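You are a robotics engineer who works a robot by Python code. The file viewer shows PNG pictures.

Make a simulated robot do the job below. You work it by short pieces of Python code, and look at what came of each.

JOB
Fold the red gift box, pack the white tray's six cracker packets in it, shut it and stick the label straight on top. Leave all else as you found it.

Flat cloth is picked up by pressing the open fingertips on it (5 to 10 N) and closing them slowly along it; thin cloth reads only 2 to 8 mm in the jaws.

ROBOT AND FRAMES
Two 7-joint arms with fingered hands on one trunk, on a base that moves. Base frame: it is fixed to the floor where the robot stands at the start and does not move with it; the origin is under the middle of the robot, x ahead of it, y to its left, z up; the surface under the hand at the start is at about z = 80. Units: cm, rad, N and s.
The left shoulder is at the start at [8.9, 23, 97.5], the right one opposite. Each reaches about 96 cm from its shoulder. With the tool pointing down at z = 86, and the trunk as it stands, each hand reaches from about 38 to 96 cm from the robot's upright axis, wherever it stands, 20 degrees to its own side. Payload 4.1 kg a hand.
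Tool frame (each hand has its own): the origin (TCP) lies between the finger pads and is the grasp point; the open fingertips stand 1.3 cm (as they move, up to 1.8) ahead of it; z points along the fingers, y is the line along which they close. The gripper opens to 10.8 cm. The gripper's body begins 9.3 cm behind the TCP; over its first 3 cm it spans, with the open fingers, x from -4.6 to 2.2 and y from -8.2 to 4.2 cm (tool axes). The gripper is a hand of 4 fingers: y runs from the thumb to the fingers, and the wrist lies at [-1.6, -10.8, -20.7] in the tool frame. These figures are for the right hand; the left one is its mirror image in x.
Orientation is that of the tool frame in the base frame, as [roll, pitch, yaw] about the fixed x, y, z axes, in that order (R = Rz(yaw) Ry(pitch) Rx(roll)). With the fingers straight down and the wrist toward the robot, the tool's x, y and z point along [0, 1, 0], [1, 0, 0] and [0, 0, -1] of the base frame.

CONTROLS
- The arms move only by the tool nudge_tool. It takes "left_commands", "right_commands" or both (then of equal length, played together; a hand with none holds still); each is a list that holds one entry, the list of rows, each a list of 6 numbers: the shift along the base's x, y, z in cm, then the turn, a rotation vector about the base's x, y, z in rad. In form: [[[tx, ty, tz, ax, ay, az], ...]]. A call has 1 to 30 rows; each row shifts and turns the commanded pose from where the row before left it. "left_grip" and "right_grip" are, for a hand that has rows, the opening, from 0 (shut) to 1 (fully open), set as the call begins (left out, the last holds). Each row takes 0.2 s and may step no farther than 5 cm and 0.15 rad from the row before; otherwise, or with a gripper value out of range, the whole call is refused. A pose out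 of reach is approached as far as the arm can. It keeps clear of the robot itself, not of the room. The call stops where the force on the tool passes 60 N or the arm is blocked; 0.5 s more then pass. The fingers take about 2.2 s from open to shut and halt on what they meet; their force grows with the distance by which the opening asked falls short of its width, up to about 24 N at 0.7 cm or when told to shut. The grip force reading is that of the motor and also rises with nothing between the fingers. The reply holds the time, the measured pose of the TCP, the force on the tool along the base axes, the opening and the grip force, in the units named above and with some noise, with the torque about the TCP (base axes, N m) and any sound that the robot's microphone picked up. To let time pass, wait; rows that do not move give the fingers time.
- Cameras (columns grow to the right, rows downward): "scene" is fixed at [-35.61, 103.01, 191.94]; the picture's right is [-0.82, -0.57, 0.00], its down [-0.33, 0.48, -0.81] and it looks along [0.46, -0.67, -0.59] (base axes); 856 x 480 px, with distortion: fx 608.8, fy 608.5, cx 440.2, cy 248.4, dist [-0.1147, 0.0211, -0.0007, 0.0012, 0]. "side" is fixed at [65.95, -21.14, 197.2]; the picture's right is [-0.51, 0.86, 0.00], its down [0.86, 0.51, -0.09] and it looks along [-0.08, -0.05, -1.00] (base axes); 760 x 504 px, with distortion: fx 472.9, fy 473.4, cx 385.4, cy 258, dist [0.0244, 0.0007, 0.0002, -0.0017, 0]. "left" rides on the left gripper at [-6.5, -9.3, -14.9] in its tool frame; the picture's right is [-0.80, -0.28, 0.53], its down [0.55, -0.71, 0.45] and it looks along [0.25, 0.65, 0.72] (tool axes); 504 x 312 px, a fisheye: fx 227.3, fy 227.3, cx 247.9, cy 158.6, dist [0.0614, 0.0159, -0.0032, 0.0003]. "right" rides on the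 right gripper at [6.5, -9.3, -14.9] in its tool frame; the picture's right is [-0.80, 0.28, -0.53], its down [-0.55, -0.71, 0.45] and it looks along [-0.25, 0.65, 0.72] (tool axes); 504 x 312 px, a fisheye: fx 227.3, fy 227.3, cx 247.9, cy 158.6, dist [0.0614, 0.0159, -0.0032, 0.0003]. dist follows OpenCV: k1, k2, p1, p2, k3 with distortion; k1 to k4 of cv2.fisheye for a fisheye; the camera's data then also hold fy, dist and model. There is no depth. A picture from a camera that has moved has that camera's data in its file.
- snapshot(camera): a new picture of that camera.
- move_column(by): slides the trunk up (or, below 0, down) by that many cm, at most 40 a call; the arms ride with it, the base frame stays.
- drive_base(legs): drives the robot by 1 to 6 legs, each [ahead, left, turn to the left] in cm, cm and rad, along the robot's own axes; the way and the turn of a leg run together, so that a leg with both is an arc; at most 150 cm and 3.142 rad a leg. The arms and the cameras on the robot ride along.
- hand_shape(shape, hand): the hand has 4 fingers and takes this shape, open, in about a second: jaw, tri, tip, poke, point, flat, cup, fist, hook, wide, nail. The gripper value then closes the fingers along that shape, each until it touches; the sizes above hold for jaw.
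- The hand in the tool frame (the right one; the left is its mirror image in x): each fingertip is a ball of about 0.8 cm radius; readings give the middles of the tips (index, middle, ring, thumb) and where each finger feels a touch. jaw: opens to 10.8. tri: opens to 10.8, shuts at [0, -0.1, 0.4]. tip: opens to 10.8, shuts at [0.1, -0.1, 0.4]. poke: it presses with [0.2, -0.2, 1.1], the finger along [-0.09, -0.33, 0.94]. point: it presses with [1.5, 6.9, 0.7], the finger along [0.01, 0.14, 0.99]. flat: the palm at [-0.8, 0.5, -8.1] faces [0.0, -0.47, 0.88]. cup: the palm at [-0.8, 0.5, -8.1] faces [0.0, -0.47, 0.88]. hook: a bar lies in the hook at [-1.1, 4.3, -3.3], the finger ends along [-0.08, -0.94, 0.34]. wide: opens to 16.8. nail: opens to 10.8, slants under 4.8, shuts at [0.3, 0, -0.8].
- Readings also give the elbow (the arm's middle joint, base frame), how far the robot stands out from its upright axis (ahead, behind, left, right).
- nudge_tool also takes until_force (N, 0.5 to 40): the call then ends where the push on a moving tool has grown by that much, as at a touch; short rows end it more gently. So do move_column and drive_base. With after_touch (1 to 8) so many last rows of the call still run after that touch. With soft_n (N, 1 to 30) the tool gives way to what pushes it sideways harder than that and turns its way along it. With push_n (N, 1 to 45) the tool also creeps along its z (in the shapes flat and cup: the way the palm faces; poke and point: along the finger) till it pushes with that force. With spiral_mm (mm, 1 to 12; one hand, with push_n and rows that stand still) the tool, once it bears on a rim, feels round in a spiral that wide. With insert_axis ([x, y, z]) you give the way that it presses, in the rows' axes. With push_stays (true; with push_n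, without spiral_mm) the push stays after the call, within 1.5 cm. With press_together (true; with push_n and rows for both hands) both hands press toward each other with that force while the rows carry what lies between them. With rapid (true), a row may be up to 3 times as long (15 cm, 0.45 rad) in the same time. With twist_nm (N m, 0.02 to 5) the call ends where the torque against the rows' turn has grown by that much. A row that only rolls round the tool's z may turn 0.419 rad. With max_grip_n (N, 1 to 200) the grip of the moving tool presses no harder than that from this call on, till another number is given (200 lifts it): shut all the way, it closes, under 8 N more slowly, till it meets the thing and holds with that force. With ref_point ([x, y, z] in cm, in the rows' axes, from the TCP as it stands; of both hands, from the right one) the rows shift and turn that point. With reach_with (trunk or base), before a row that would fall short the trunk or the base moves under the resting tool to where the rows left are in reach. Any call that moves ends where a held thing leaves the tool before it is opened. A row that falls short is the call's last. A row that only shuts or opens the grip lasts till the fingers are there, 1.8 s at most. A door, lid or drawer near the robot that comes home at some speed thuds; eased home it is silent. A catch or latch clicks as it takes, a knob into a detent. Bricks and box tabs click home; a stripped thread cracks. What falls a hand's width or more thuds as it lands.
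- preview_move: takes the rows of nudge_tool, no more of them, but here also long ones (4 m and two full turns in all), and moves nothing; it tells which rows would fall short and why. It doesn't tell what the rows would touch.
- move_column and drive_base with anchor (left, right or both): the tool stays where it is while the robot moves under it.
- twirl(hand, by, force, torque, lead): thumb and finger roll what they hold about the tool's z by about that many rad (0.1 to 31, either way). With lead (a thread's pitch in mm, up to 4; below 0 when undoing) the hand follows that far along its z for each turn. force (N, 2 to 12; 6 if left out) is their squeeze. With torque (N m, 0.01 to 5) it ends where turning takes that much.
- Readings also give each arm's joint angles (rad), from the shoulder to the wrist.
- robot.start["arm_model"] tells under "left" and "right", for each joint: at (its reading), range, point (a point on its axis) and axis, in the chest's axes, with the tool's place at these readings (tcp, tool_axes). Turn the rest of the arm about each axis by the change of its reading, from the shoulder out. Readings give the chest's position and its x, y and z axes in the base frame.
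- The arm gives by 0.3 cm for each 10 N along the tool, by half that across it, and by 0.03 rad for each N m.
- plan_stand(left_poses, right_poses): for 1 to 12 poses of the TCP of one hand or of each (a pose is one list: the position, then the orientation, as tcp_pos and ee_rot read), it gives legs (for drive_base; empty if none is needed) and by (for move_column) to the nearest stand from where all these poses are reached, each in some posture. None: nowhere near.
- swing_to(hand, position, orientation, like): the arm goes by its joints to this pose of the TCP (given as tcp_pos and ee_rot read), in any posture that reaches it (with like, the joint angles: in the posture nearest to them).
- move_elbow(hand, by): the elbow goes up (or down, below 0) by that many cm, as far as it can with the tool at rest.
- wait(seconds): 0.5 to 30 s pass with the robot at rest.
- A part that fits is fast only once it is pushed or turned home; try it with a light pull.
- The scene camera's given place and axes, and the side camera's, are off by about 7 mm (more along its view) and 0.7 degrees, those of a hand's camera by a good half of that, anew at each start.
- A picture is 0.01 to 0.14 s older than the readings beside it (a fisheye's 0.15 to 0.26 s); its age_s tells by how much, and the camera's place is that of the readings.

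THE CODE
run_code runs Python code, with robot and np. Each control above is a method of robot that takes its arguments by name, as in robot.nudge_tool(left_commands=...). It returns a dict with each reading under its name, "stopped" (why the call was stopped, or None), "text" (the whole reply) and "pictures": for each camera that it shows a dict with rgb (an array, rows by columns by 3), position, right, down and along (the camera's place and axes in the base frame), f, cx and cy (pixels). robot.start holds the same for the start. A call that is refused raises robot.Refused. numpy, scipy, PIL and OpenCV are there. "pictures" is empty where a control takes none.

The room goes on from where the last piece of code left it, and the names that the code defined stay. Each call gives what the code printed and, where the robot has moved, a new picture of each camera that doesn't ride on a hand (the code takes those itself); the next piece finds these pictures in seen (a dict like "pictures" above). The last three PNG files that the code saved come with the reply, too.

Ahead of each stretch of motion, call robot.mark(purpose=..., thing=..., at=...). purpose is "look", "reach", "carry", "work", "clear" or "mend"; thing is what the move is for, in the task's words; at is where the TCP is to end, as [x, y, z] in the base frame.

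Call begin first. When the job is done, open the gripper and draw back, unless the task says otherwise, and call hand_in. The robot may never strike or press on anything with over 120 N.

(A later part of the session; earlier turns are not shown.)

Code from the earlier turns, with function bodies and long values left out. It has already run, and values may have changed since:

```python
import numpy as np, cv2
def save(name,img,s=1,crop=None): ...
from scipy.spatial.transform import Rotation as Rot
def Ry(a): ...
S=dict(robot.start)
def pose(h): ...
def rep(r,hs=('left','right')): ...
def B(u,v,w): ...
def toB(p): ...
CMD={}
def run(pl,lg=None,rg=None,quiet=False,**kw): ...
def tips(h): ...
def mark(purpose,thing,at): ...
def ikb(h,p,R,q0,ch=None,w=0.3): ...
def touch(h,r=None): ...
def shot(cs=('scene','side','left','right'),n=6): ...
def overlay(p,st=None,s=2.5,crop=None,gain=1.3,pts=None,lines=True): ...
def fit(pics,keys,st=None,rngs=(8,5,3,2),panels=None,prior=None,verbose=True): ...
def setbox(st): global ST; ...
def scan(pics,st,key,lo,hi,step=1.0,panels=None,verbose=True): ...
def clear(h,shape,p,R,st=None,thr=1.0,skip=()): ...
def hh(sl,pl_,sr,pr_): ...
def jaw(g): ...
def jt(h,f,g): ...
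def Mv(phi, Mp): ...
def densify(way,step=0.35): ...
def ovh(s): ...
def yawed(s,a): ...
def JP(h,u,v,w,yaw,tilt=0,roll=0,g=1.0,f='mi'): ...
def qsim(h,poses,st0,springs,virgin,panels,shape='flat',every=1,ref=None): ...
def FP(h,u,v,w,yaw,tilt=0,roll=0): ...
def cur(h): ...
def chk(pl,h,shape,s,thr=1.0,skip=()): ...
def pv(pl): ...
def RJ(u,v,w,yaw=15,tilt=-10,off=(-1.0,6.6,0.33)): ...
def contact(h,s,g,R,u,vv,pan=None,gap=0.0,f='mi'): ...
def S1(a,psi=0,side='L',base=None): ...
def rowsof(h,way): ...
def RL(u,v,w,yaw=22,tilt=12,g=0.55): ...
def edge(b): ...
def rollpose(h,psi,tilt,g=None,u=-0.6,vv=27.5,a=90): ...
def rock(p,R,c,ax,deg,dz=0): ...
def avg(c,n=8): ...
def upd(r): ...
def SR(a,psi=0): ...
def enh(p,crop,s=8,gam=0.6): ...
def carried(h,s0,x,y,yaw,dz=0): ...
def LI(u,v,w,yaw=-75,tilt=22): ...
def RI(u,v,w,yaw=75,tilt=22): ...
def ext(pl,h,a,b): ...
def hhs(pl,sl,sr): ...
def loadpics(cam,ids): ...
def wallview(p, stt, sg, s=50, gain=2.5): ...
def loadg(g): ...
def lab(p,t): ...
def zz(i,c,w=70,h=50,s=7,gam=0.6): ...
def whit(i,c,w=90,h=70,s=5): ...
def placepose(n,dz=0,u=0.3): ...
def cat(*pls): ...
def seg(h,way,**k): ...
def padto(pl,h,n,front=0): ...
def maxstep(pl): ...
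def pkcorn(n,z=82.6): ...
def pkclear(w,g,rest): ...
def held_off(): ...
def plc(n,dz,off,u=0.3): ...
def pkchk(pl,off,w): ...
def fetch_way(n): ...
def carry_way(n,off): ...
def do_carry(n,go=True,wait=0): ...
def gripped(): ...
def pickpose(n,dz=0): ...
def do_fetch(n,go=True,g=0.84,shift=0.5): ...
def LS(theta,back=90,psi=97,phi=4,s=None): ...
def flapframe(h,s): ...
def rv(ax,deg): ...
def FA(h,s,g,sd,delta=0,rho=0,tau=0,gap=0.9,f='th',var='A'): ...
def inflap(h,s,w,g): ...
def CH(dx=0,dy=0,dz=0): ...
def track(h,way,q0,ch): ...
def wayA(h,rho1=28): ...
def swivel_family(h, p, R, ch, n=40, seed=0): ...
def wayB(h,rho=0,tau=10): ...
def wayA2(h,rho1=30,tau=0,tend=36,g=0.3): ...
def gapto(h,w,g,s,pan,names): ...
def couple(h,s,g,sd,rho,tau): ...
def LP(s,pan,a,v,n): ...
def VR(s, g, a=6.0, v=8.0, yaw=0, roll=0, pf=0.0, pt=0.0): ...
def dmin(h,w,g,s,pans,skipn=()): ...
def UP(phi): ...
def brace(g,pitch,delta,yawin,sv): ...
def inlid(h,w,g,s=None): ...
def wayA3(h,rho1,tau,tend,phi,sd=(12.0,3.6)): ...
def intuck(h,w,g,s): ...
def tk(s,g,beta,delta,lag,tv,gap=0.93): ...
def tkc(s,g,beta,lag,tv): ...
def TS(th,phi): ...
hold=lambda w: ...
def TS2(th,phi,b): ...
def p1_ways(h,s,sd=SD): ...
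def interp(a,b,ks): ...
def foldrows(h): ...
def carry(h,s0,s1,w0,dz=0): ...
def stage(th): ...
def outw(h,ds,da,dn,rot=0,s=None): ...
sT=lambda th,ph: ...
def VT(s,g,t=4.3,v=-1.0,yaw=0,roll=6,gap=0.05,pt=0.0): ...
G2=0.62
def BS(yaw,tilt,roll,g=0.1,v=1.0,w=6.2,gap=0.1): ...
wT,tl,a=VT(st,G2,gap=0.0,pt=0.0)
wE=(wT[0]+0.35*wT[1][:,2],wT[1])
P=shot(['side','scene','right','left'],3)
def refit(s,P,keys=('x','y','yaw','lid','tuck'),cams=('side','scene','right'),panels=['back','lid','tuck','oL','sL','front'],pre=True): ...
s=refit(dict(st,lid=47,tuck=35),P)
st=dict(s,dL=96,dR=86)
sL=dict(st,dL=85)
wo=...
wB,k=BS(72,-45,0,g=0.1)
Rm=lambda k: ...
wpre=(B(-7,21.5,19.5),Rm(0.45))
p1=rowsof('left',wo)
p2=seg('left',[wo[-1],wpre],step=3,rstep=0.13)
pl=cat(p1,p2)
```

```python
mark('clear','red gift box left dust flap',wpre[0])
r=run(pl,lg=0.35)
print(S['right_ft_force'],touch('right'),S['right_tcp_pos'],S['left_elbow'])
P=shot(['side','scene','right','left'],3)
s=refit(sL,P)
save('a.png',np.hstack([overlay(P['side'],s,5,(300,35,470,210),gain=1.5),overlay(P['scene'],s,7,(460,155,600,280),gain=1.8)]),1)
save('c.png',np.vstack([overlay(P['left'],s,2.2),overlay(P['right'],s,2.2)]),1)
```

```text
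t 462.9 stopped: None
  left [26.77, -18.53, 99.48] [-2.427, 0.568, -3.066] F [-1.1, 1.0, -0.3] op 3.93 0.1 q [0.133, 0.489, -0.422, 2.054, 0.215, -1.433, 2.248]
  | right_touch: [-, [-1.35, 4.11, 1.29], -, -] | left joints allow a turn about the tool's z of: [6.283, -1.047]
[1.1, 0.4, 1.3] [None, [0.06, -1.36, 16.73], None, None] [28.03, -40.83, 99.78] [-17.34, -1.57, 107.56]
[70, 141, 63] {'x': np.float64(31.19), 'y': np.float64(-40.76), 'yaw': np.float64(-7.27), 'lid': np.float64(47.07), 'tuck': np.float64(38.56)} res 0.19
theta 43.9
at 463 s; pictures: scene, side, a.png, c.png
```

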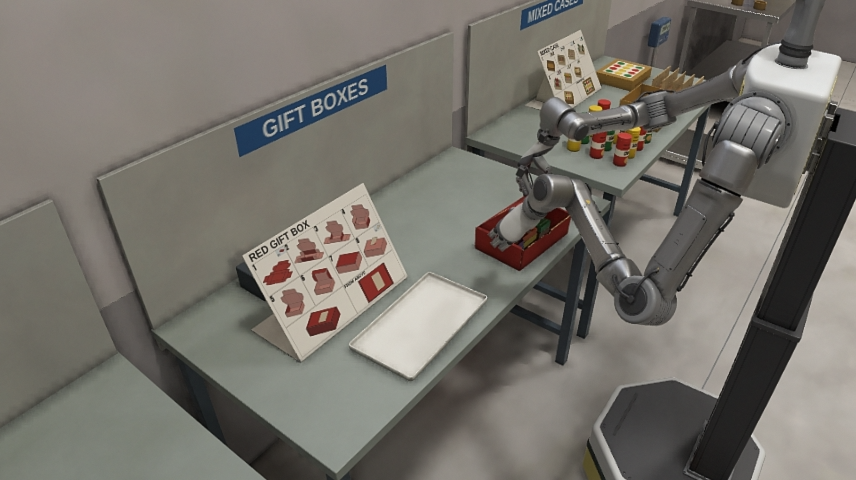

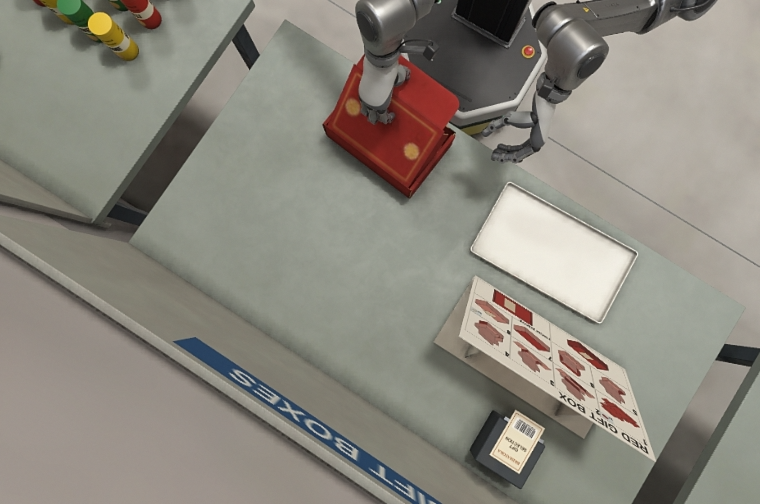

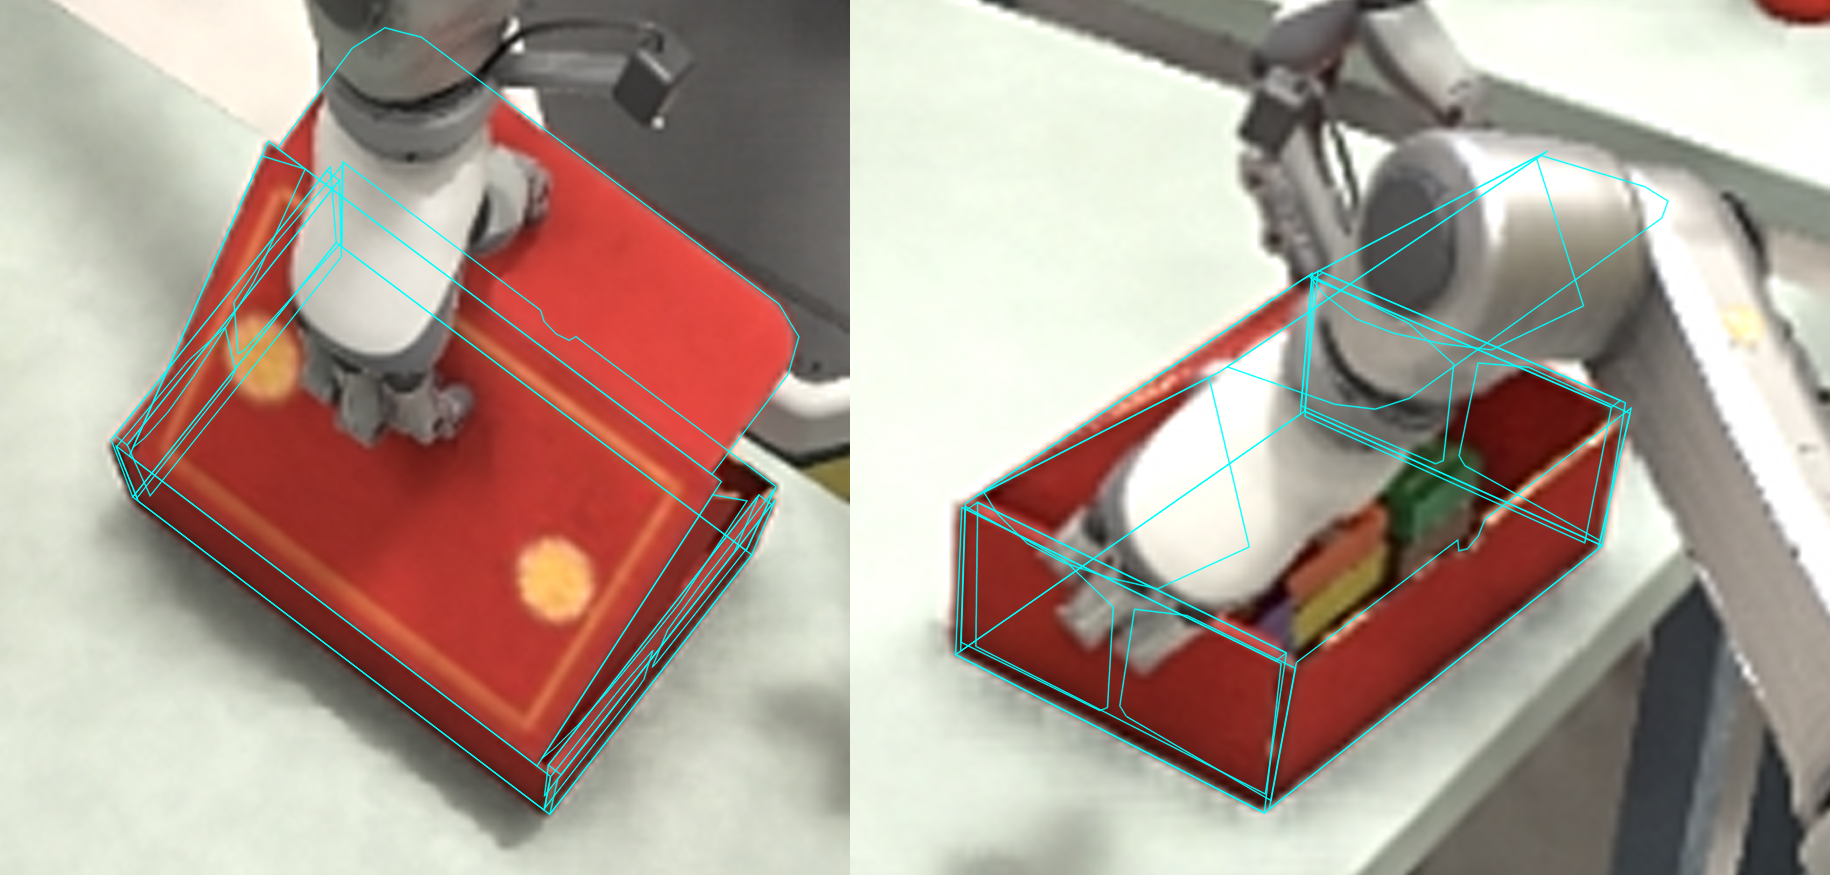

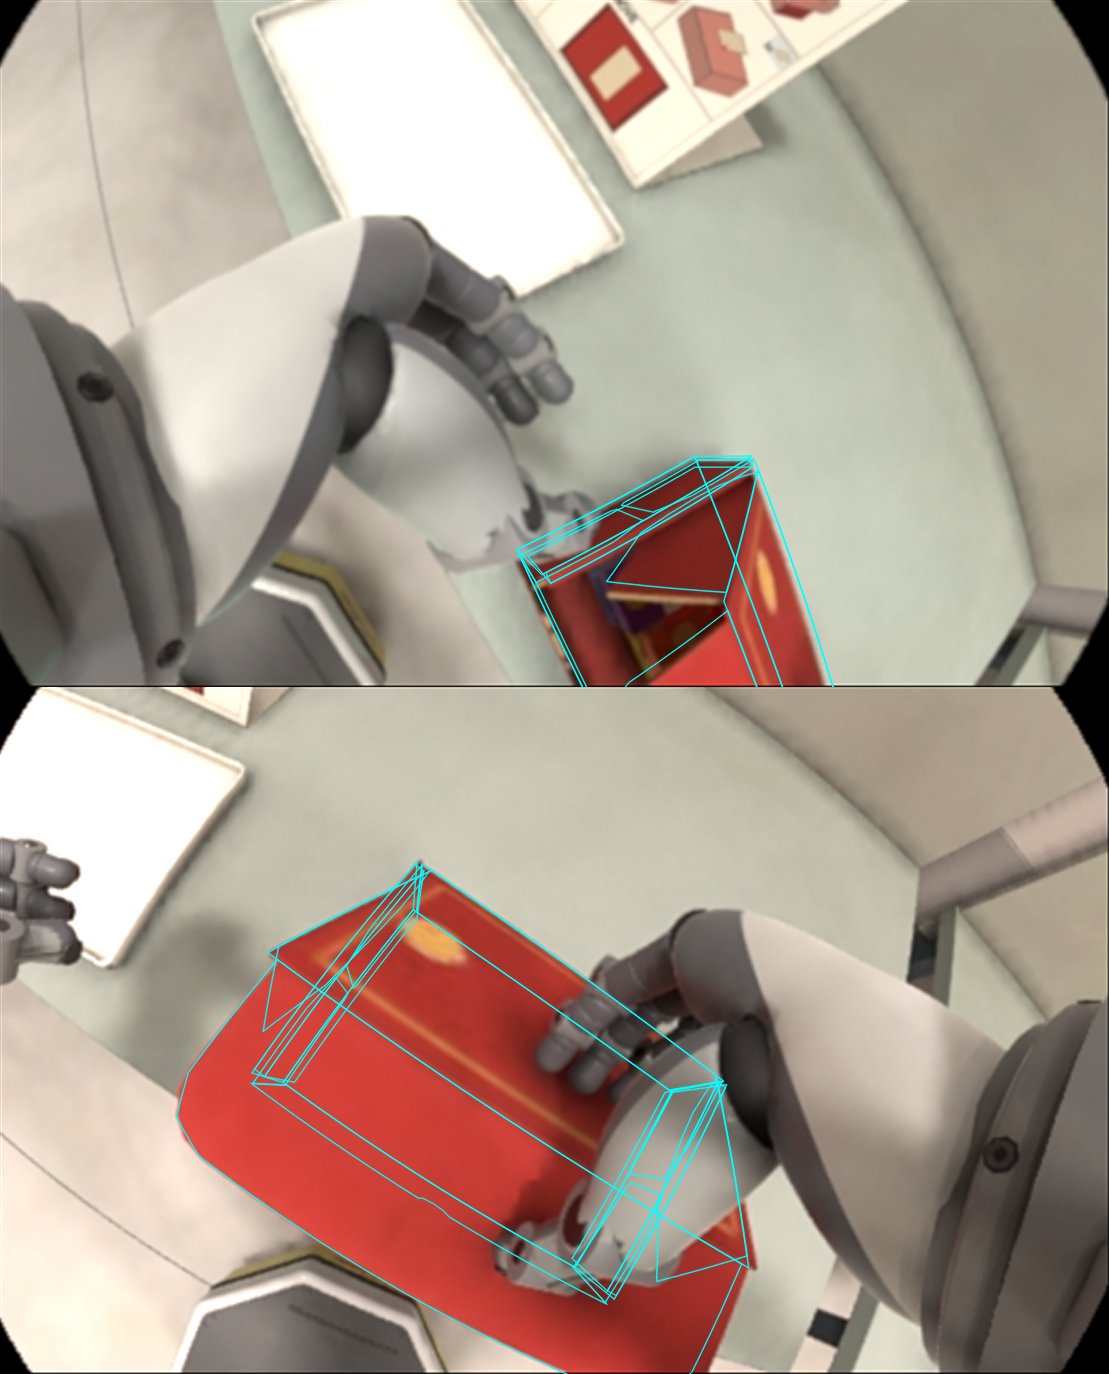

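```python
st=dict(s); setbox(st)
wB,k=BS(72,-45,0,g=0.1)
mark('reach','red gift box back wall, to steady it',wB[0])
p0=pose('right')
r=upd(robot.drive_base(legs=[[15,0,0]],anchor='right')); CMD.clear(); rep(r)
print(S['robot x, y, heading'],pose('right')[0]-p0[0],touch('right'))
P=shot(['side','scene','right','left'],3)
s=refit(st,P)
save('a.png',np.hstack([overlay(P['side'],s,5,(300,35,470,210),gain=1.5),overlay(P['scene'],s,7,(460,155,600,280),gain=1.8)]),1)
save('c.png',np.vstack([overlay(P['left'],s,2.2),overlay(P['right'],s,2.2)]),1)
```

```text
t 466.6 stopped: None
  left [41.45, -18.34, 99.52] [-2.428, 0.569, -3.06] F [0.2, 0.1, -0.5] op 3.93 0.0 q [0.134, 0.489, -0.424, 2.054, 0.215, -1.435, 2.248]
  right [27.89, -40.6, 99.72] [-2.699, -0.101, 1.486] F [1.6, -0.1, 3.1] op 6.82 0.1 q [0.672, 0.417, -1.105, 2.086, 0.609, -1.759, 1.553]
  | right_touch: [-, [-1.36, 4.15, 1.33], -, -]
[-18.03, -41.85, 0.004] [-0.14  0.23 -0.06] [None, [-0.07, -1.18, 16.62], None, None]
[72, 138, 59] {'x': np.float64(31.09), 'y': np.float64(-40.71), 'yaw': np.float64(-7.48), 'lid': np.float64(45.34), 'tuck': np.float64(36.33)} res 0.25
theta 45.7
at 467 s; pictures: scene, side, a.png, c.png
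```

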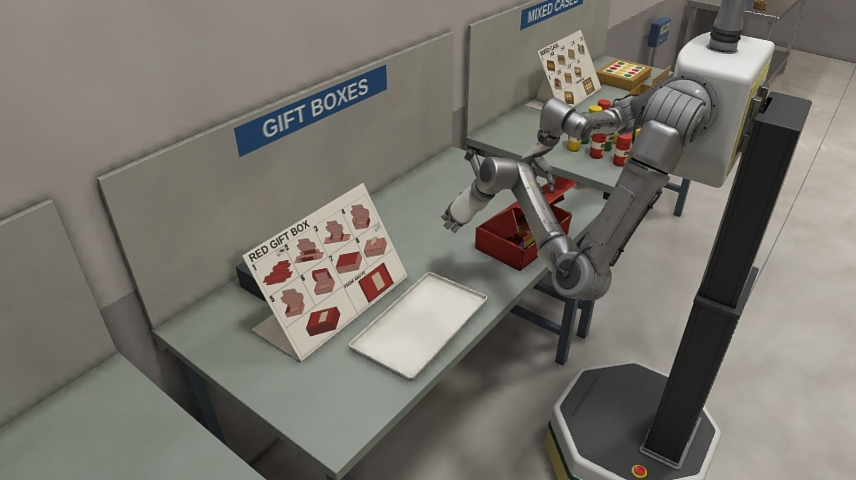

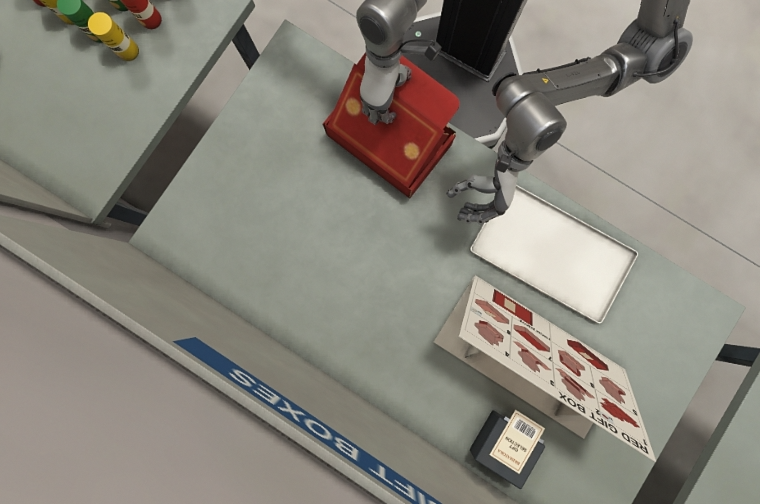

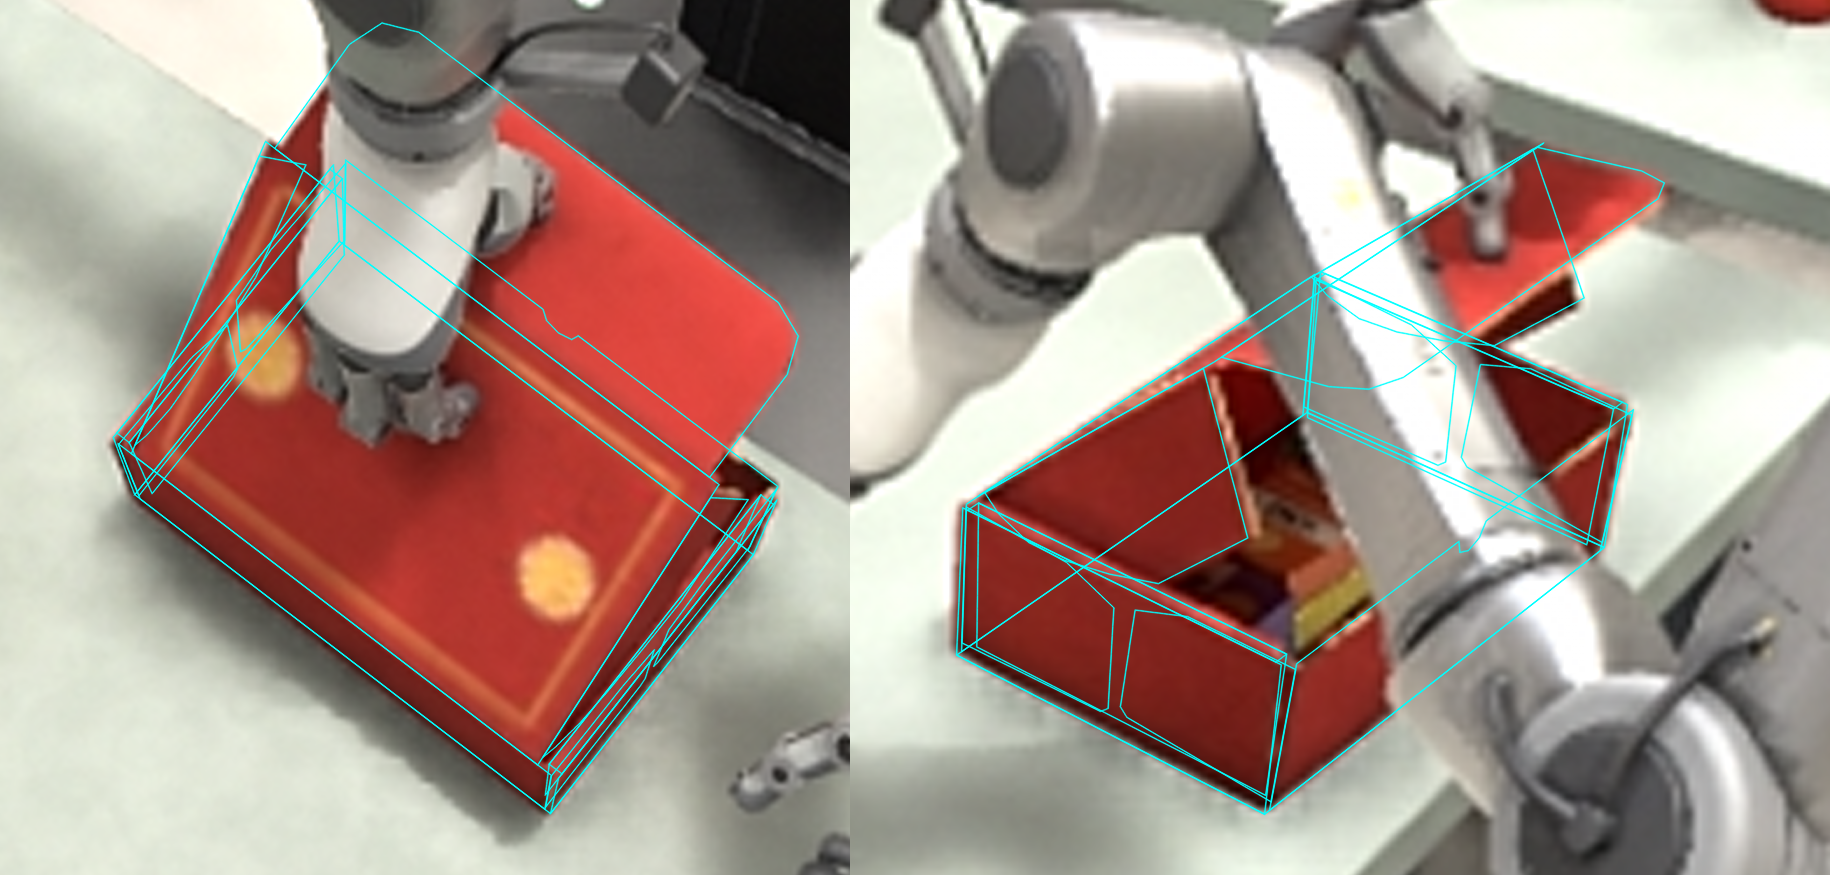

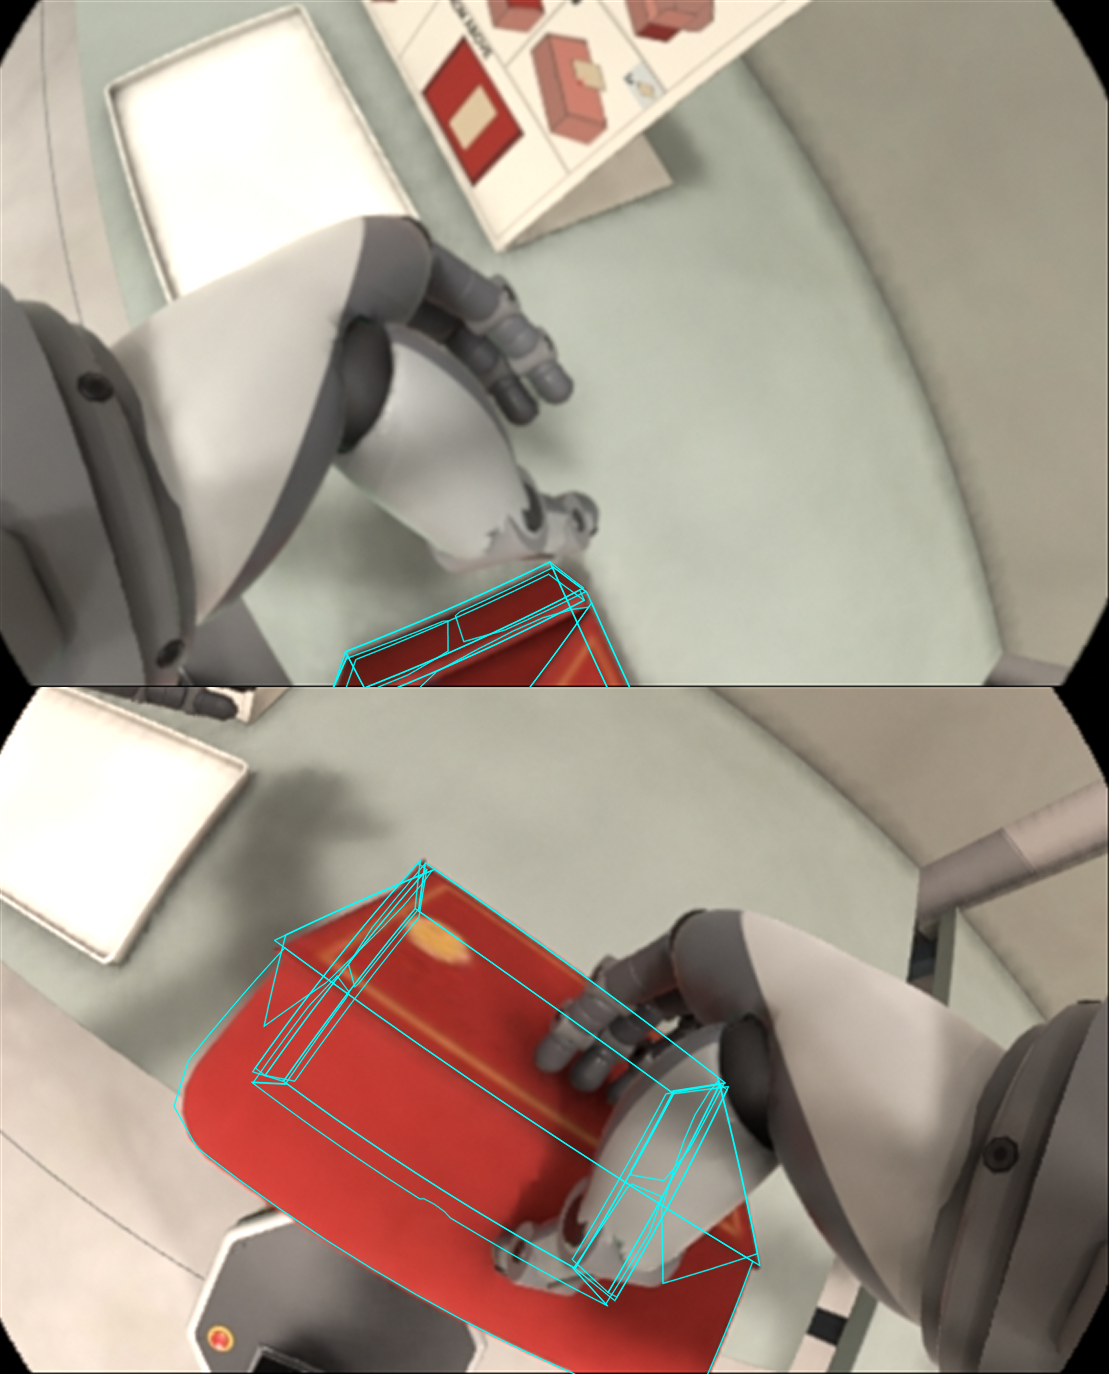

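```python
st=dict(st,x=31.15,y=-40.75,yaw=-7.3); setbox(st)
wB,k=BS(76,-45,0,g=0.1,v=-0.5,w=6.3,gap=0.1)
w0=cur('left'); Rm=lambda k: interp(w0,wB,[k])[0][1]
way=[w0,(B(13.5,13,14.5),Rm(0.55)),(wB[0]+B(1.8,3.0,2.2)-B(0,0,0),Rm(0.97)),wB]
pL=seg('left',way,step=3.2,rstep=0.12); print(maxstep(pL))
chk(pL,'left',jaw(0.1),st,2.0)
print([hh(jaw(0.1),(p,R_.as_matrix()),jaw(G2),cur('right'))[2] for p,R_ in zip(*pL['left'])])
pv(pL)
print(inlid('right',pose('right'),G2), intuck('right',pose('right'),G2,st)['th'])
sT=lambda th,ph: LS(th,back=89,psi=86,phi=ph,s=st)
q=S['right_joint angles']
for th,ph in ((43.9,38),(42.5,55),(41,75),(39,92),(36,108),(30,108),(22,104)):
    s=sT(th,ph); w,tl,a=VT(s,G2,yaw=1.5)
    q,e,m,el=ikb('right',w[0],w[1],q,CH())
    print(th,ph,'tilt',round(tl),'a',round(a,1),toB(w[0]).round(1),q.round(2),round(e,2),round(m,2),hh(jaw(0.1),wB,jaw(G2),w),clear('right',jaw(G2),w[0],w[1],s,0.4))
```

```text
{'left': (3.01, 0.095, 12)}
  10 riT-back 1.7, riT-lid 1.7
  11 riT-back 0.7, riT-lid 1.0
  12 riT-back 0.1, ri0-lid 0.8, miT-back 1.8
[14.0, 13.5, 12.7, 12.0, 11.7, 11.6, 11.4, 11.0, 9.3, 8.0, 6.8, 5.1, 4.3]
12 rows: every row is in reach
left fingertips at the last pose, as now bent (base frame): [[44.2, -43.3, 85.1], [42.6, -42.5, 85.0], [41.0, -41.6, 85.3], [41.8, -46.3, 88.9]]
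{'ix': [12.73, 0.99, -1.31], 'mi': [12.54, -0.89, -1.23], 'ri': [12.49, -2.71, -1.53], 'th': [20.43, -0.98, 1.22]} [3.8, -0.98, -1.46]
43.9 38 tilt -23 a 3.8 [-3.7 -0.4 19.5] [ 1.07  0.59 -1.56  2.14  0.74 -1.41  1.97] 0.0 0.37 ('wrist1', 'palmT', 5.1) thT-tuck -0.0, miT-lid 0.0, ixT-lid 0.1, riT-lid 0.3
42.5 55 tilt -13 a 4.1 [-4.  -0.4 18.4] [ 0.95  0.55 -1.57  2.17  0.47 -1.56  2.  ] 0.0 0.34 ('wrist1', 'ix0', 6.5) thT-tuck -0.0, miT-lid 0.0, ixT-lid 0.1, riT-lid 0.3
41 75 tilt -4 a 4.7 [-3.9 -0.5 17.2] [ 0.3   0.23 -1.07  2.06 -0.16 -1.71  1.28] 0.01 0.29 ('palm0', 'ix1', 7.2) thT-tuck -0.0, miT-lid 0.0, ixT-lid 0.2, riT-lid 0.2
39 92 tilt 2 a 5.6 [-3.6 -0.5 15.9] [ 0.11  0.1  -0.96  1.99 -0.42 -1.55  1.08] 0.0 0.45 ('palm0', 'ix1', 7.2) thT-tuck -0.0, miT-lid 0.0, ixT-lid 0.2, riT-lid 0.2
36 108 tilt 5 a 6.8 [-3.  -0.6 14.5] [ 0.09  0.12 -0.99  1.94 -0.48 -1.47  1.13] 0.0 0.52 ('palm0', 'ix1', 7.0) thT-tuck -0.0, miT-lid 0.0, ixT-lid 0.2, riT-lid 0.2
30 108 tilt 12 a 6.8 [-3.6 -0.6 13.3] [ 0.03  0.14 -1.03  1.89 -0.64 -1.35  1.21] 0.0 0.54 ('palm0', 'ix1', 8.1) thT-tuck -0.0, miT-lid 0.0, ixT-lid 0.2, riT-lid 0.2
22 104 tilt 20 a 6.4 [-4.6 -0.7 11.7] [-0.03  0.16 -1.07  1.8  -0.87 -1.23  1.37] 0.0 0.56 ('palm0', 'ix1', 9.8) thT-tuck -0.0, miT-lid 0.0, riT-lid 0.2, ixT-lid 0.2
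at 467 s; pictures: scene, side
```

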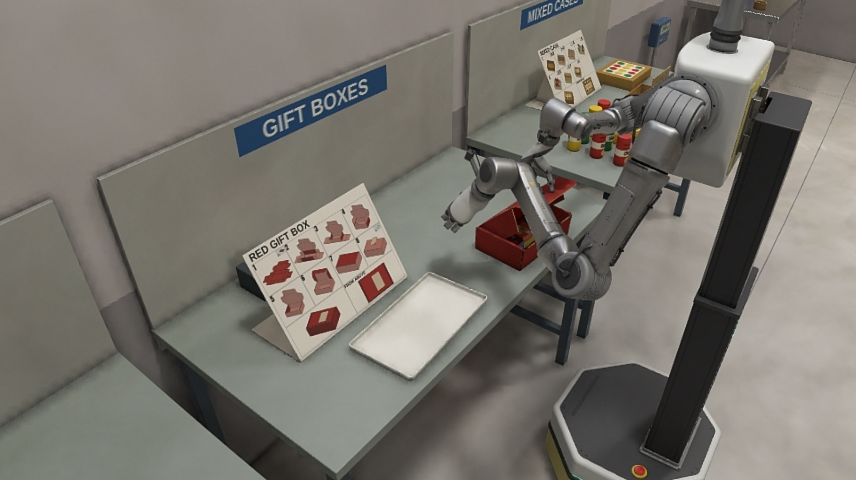

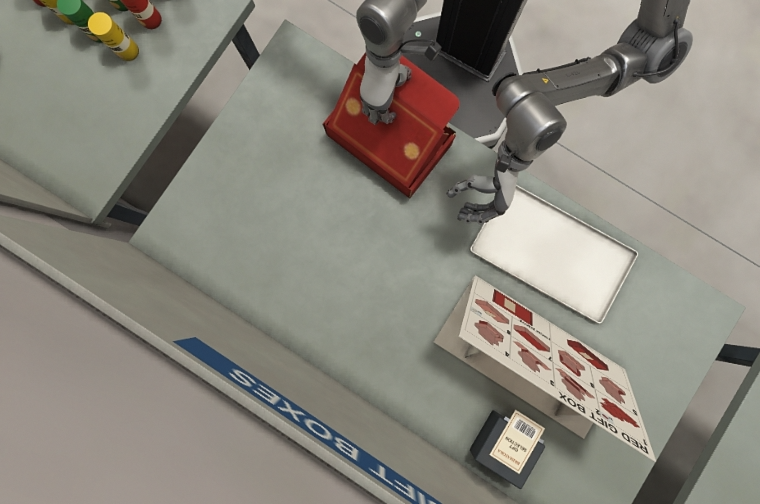

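```python
wB,k=BS(76,-45,0,g=0.1,v=-0.5,w=6.3,gap=0.35)
way=[w0,(B(13.7,13,14.5),Rm(0.55)),(wB[0]+B(1.8,3.0,2.2)-B(0,0,0),Rm(0.97)),wB]
pL=seg('left',way,step=3.2,rstep=0.12)
mark('reach','red gift box back wall, to steady it',wB[0])
r=run(pL,lg=0.1)
print(touch('left'),toB(tips('left')).round(2),S['right_ft_force'],touch('right'),S['left_elbow'])
P=shot(['side','scene','right','left'],3)
s=st
save('a.png',np.hstack([overlay(P['side'],s,5,(300,35,470,210),gain=1.5),overlay(P['scene'],s,7,(460,155,600,280),gain=1.8)]),1)
save('c.png',np.vstack([overlay(P['left'],s,2.2),overlay(P['right'],s,2.2)]),1)
```

```text
t 470.5 stopped: None
  left [43.02, -44.37, 87.19] [-2.354, -0.003, 2.766] F [0.0, 0.4, 0.2] op 1.02 0.0 q [0.757, 0.241, -0.979, 1.262, 0.874, -1.424, 2.155]
  | right_touch: [-, [-1.42, 4.11, 1.29], -, [-0.46, -3.93, 1.07]] | left joints allow a turn about the tool's z of: [0.0, -0.698]
None [[13.19 -1.79  5.89]
 [11.47 -1.13  5.96]
 [ 9.89 -0.46  6.17]
 [12.   -3.22  8.  ]] [1.7, 1.4, 1.4] [None, [0.04, -1.25, 16.72], None, [-7.15, -1.0, 20.44]] [17.87, -15.17, 115.15]
at 471 s; pictures: scene, side, a.png, c.png
```

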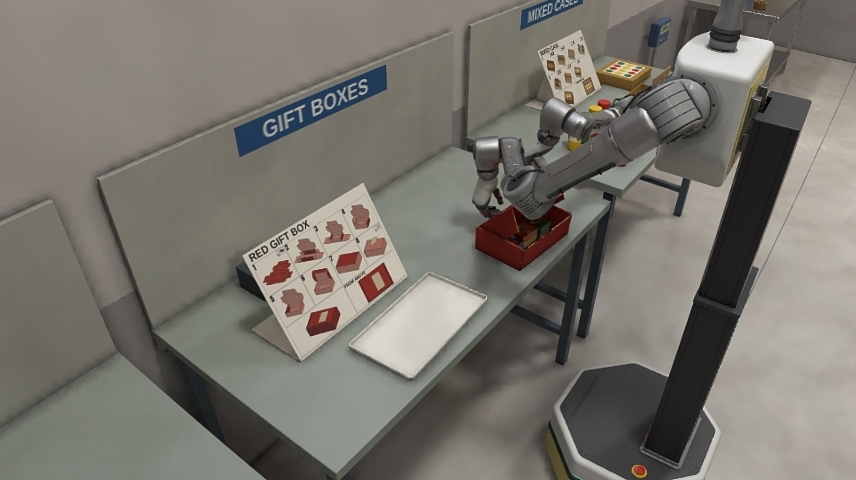

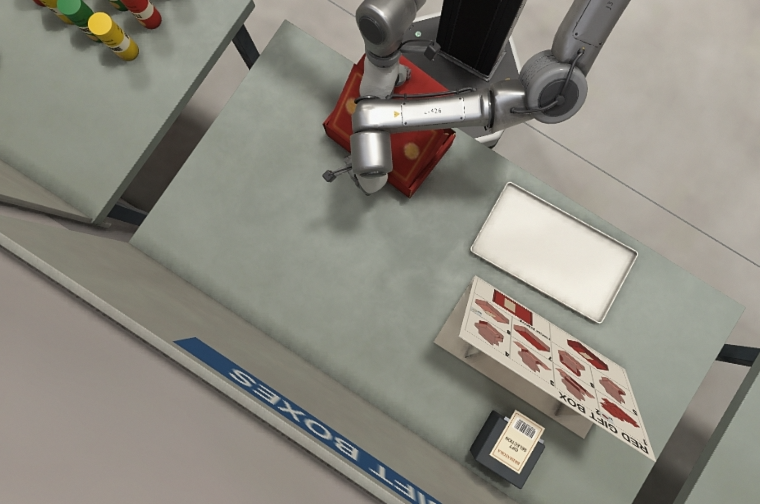

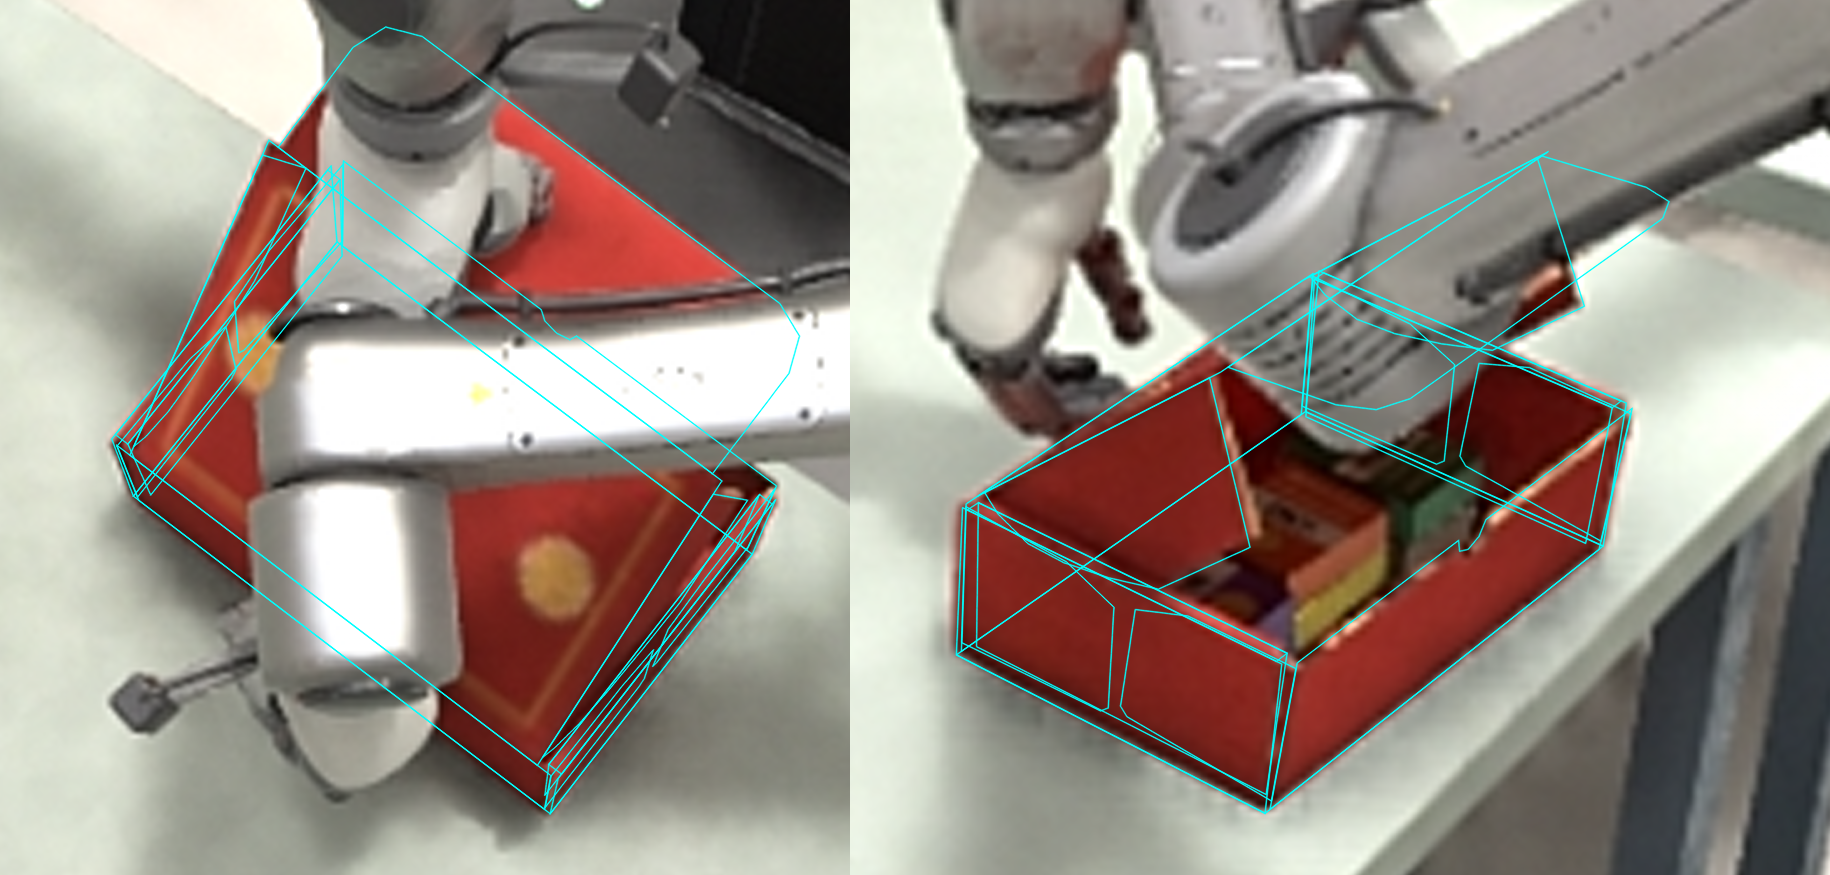

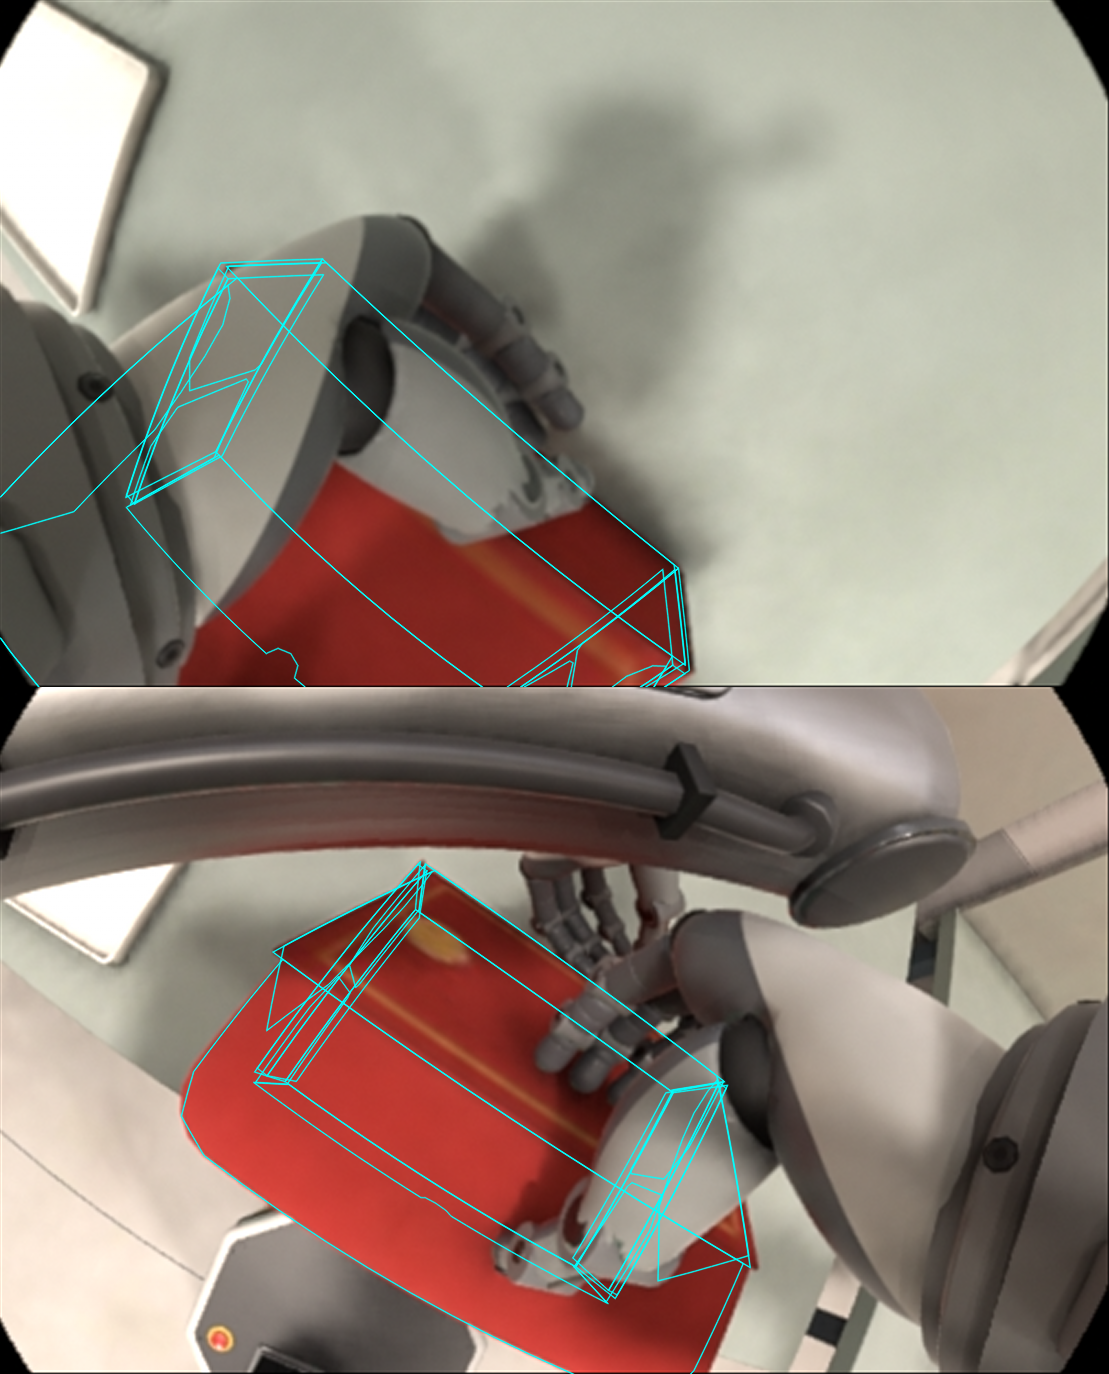

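```python
stf=dict(st)   # as the fixed cameras see it
st=LS(45.0,back=89,psi=86,phi=36,s=dict(st,x=31.15+0.25,y=-40.78)); setbox(st)
print(inlid('right',pose('right'),G2), intuck('right',pose('right'),G2,st)['th'])
w,tl,a=VT(st,G2,t=4.1,yaw=1.5); print(tl,(w[0]-cur('right')[0]).round(2),np.degrees(Rot.from_matrix(w[1]@cur('right')[1].T).as_rotvec()).round(1))
ks=np.linspace(0,1,15)[1:]; ks=(ks*ks*(3-2*ks))*0.4+ks*0.6
WR=[VT(sT(45-7.5*k,36+75*k),G2,t=4.15-0.1*k,yaw=1.5,gap=0.08)[0] for k in ks]
wl=cur('left'); dB=B(-0.3,0,0.1)-B(0,0,0)
WL=[(wl[0]+dB*min(1,(i+1)/3),wl[1]) for i in range(len(ks))]
pl={**rowsof('left',WL),**rowsof('right',WR)}; print(maxstep(pl))
for k,w in zip(ks,WR): print(round(36+75*k),toB(w[0]).round(1),clear('right',jaw(G2),w[0],w[1],sT(45-7.5*k,36+75*k),0.6))
pv(pl)
```

```text
{'ix': [12.92, 0.99, -1.0], 'mi': [12.72, -0.9, -0.92], 'ri': [12.67, -2.72, -1.22], 'th': [20.57, -1.01, 1.68]} [4.24, -1.01, -1.0]
-25.52791519744213 [ 0.16 -0.06 -0.06] [ 0.   0.1 -1. ]
{'left': (0.11, 0.0, 14), 'right': (0.45, 0.053, 14)}
40 [-3.4 -0.4 19.5] thT-tuck -0.0, miT-lid 0.1, ixT-lid 0.2, riT-lid 0.3
44 [-3.6 -0.4 19.2] thT-tuck -0.0, miT-lid 0.1, ixT-lid 0.2, riT-lid 0.3
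49 [-3.7 -0.4 18.9] thT-tuck -0.0, miT-lid 0.1, ixT-lid 0.2, riT-lid 0.3
55 [-3.8 -0.4 18.6] thT-tuck -0.0, miT-lid 0.1, ixT-lid 0.2, riT-lid 0.3
61 [-3.8 -0.4 18.2] thT-tuck -0.0, miT-lid 0.1, ixT-lid 0.2, riT-lid 0.3
67 [-3.8 -0.5 17.7] thT-tuck -0.0, miT-lid 0.1, ixT-lid 0.2, riT-lid 0.3
74 [-3.8 -0.5 17.3] thT-tuck -0.0, miT-lid 0.1, ixT-lid 0.2, riT-lid 0.3
80 [-3.7 -0.5 16.9] thT-tuck -0.0, miT-lid 0.1, ixT-lid 0.2, riT-lid 0.3
86 [-3.6 -0.5 16.4] thT-tuck -0.0, miT-lid 0.1, ixT-lid 0.2, riT-lid 0.3
92 [-3.4 -0.5 16. ] thT-tuck -0.0, miT-lid 0.1, ixT-lid 0.2, riT-lid 0.3
98 [-3.2 -0.5 15.6] thT-tuck -0.0, miT-lid 0.1, ixT-lid 0.2, riT-lid 0.3
103 [-3.  -0.5 15.3] thT-tuck -0.0, miT-lid 0.1, ixT-lid 0.2, riT-lid 0.3
107 [-2.7 -0.5 15. ] thT-tuck -0.0, miT-lid 0.1, ixT-lid 0.2, riT-lid 0.3
111 [-2.6 -0.5 14.8] thT-tuck -0.0, miT-lid 0.1, ixT-lid 0.2, riT-lid 0.3
14 rows: every row is in reach
left fingertips at the last pose, as now bent (base frame): [[43.7, -44.1, 86.0], [42.1, -43.3, 86.0], [40.6, -42.5, 86.3], [42.3, -45.5, 88.1]]
right fingertips at the last pose, as now bent (base frame): [[32.9, -40.6, 94.5], [32.8, -42.4, 94.4], [32.5, -44.2, 94.6], [24.5, -41.0, 94.3]]
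at 471 s; pictures: scene, side
```

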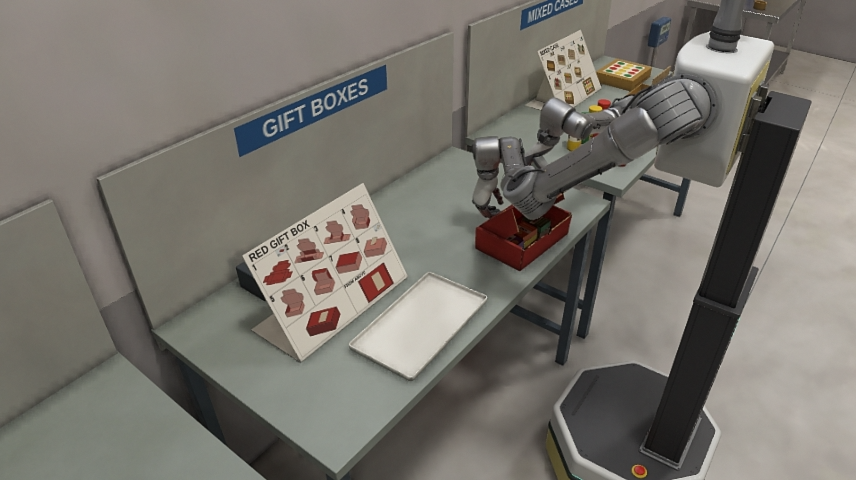

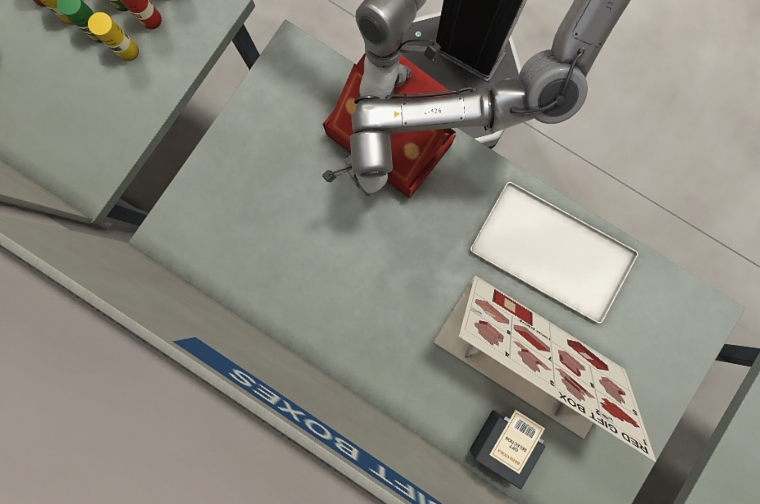

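```python
mark('work','red gift box tuck flap',WR[-1][0])
r=run(pl,until_force=14)
print(touch('left'),touch('right'),toB(tips('right')).round(2).tolist())
P=shot(['side','scene','right','left'],3)
s=dict(sT(37.5,108),x=st['x']-0.2)
save('a.png',np.hstack([overlay(P['side'],s,5,(300,35,470,210),gain=1.5),overlay(P['scene'],s,7,(460,155,600,280),gain=1.8)]),1)
save('c.png',overlay(P['right'],s,2.8),1)
```

```text
t 473.7 stopped: None
  left [42.78, -44.36, 87.24] [-2.357, 0.0, 2.764] F [3.3, -0.8, -1.1] op 1.05 0.0 q [0.752, 0.246, -0.977, 1.279, 0.869, -1.431, 2.161]
  right [28.53, -41.23, 94.97] [3.116, -0.104, 1.471] F [-5.4, -0.7, 4.0] op 6.74 0.2 q [0.578, 0.428, -1.417, 2.039, -0.066, -1.642, 1.726]
  | left_touch: [-, -, [3.25, 1.28, 0.27], -] | right_touch: [-, -, -, [-0.51, -3.47, 0.45]] | left joints allow a turn about the tool's z of: [2.443, -0.698] | right joints allow a turn about the tool's z of: [0.524, -2.443]
[None, None, [8.77, -0.61, 6.14], None] [None, None, None, [-6.23, -1.36, 14.38]] [[1.25, 0.08, 14.7], [1.41, -1.63, 14.56], [1.33, -3.47, 14.82], [-6.82, -1.31, 14.53]]
at 474 s; pictures: scene, side, a.png, c.png
```

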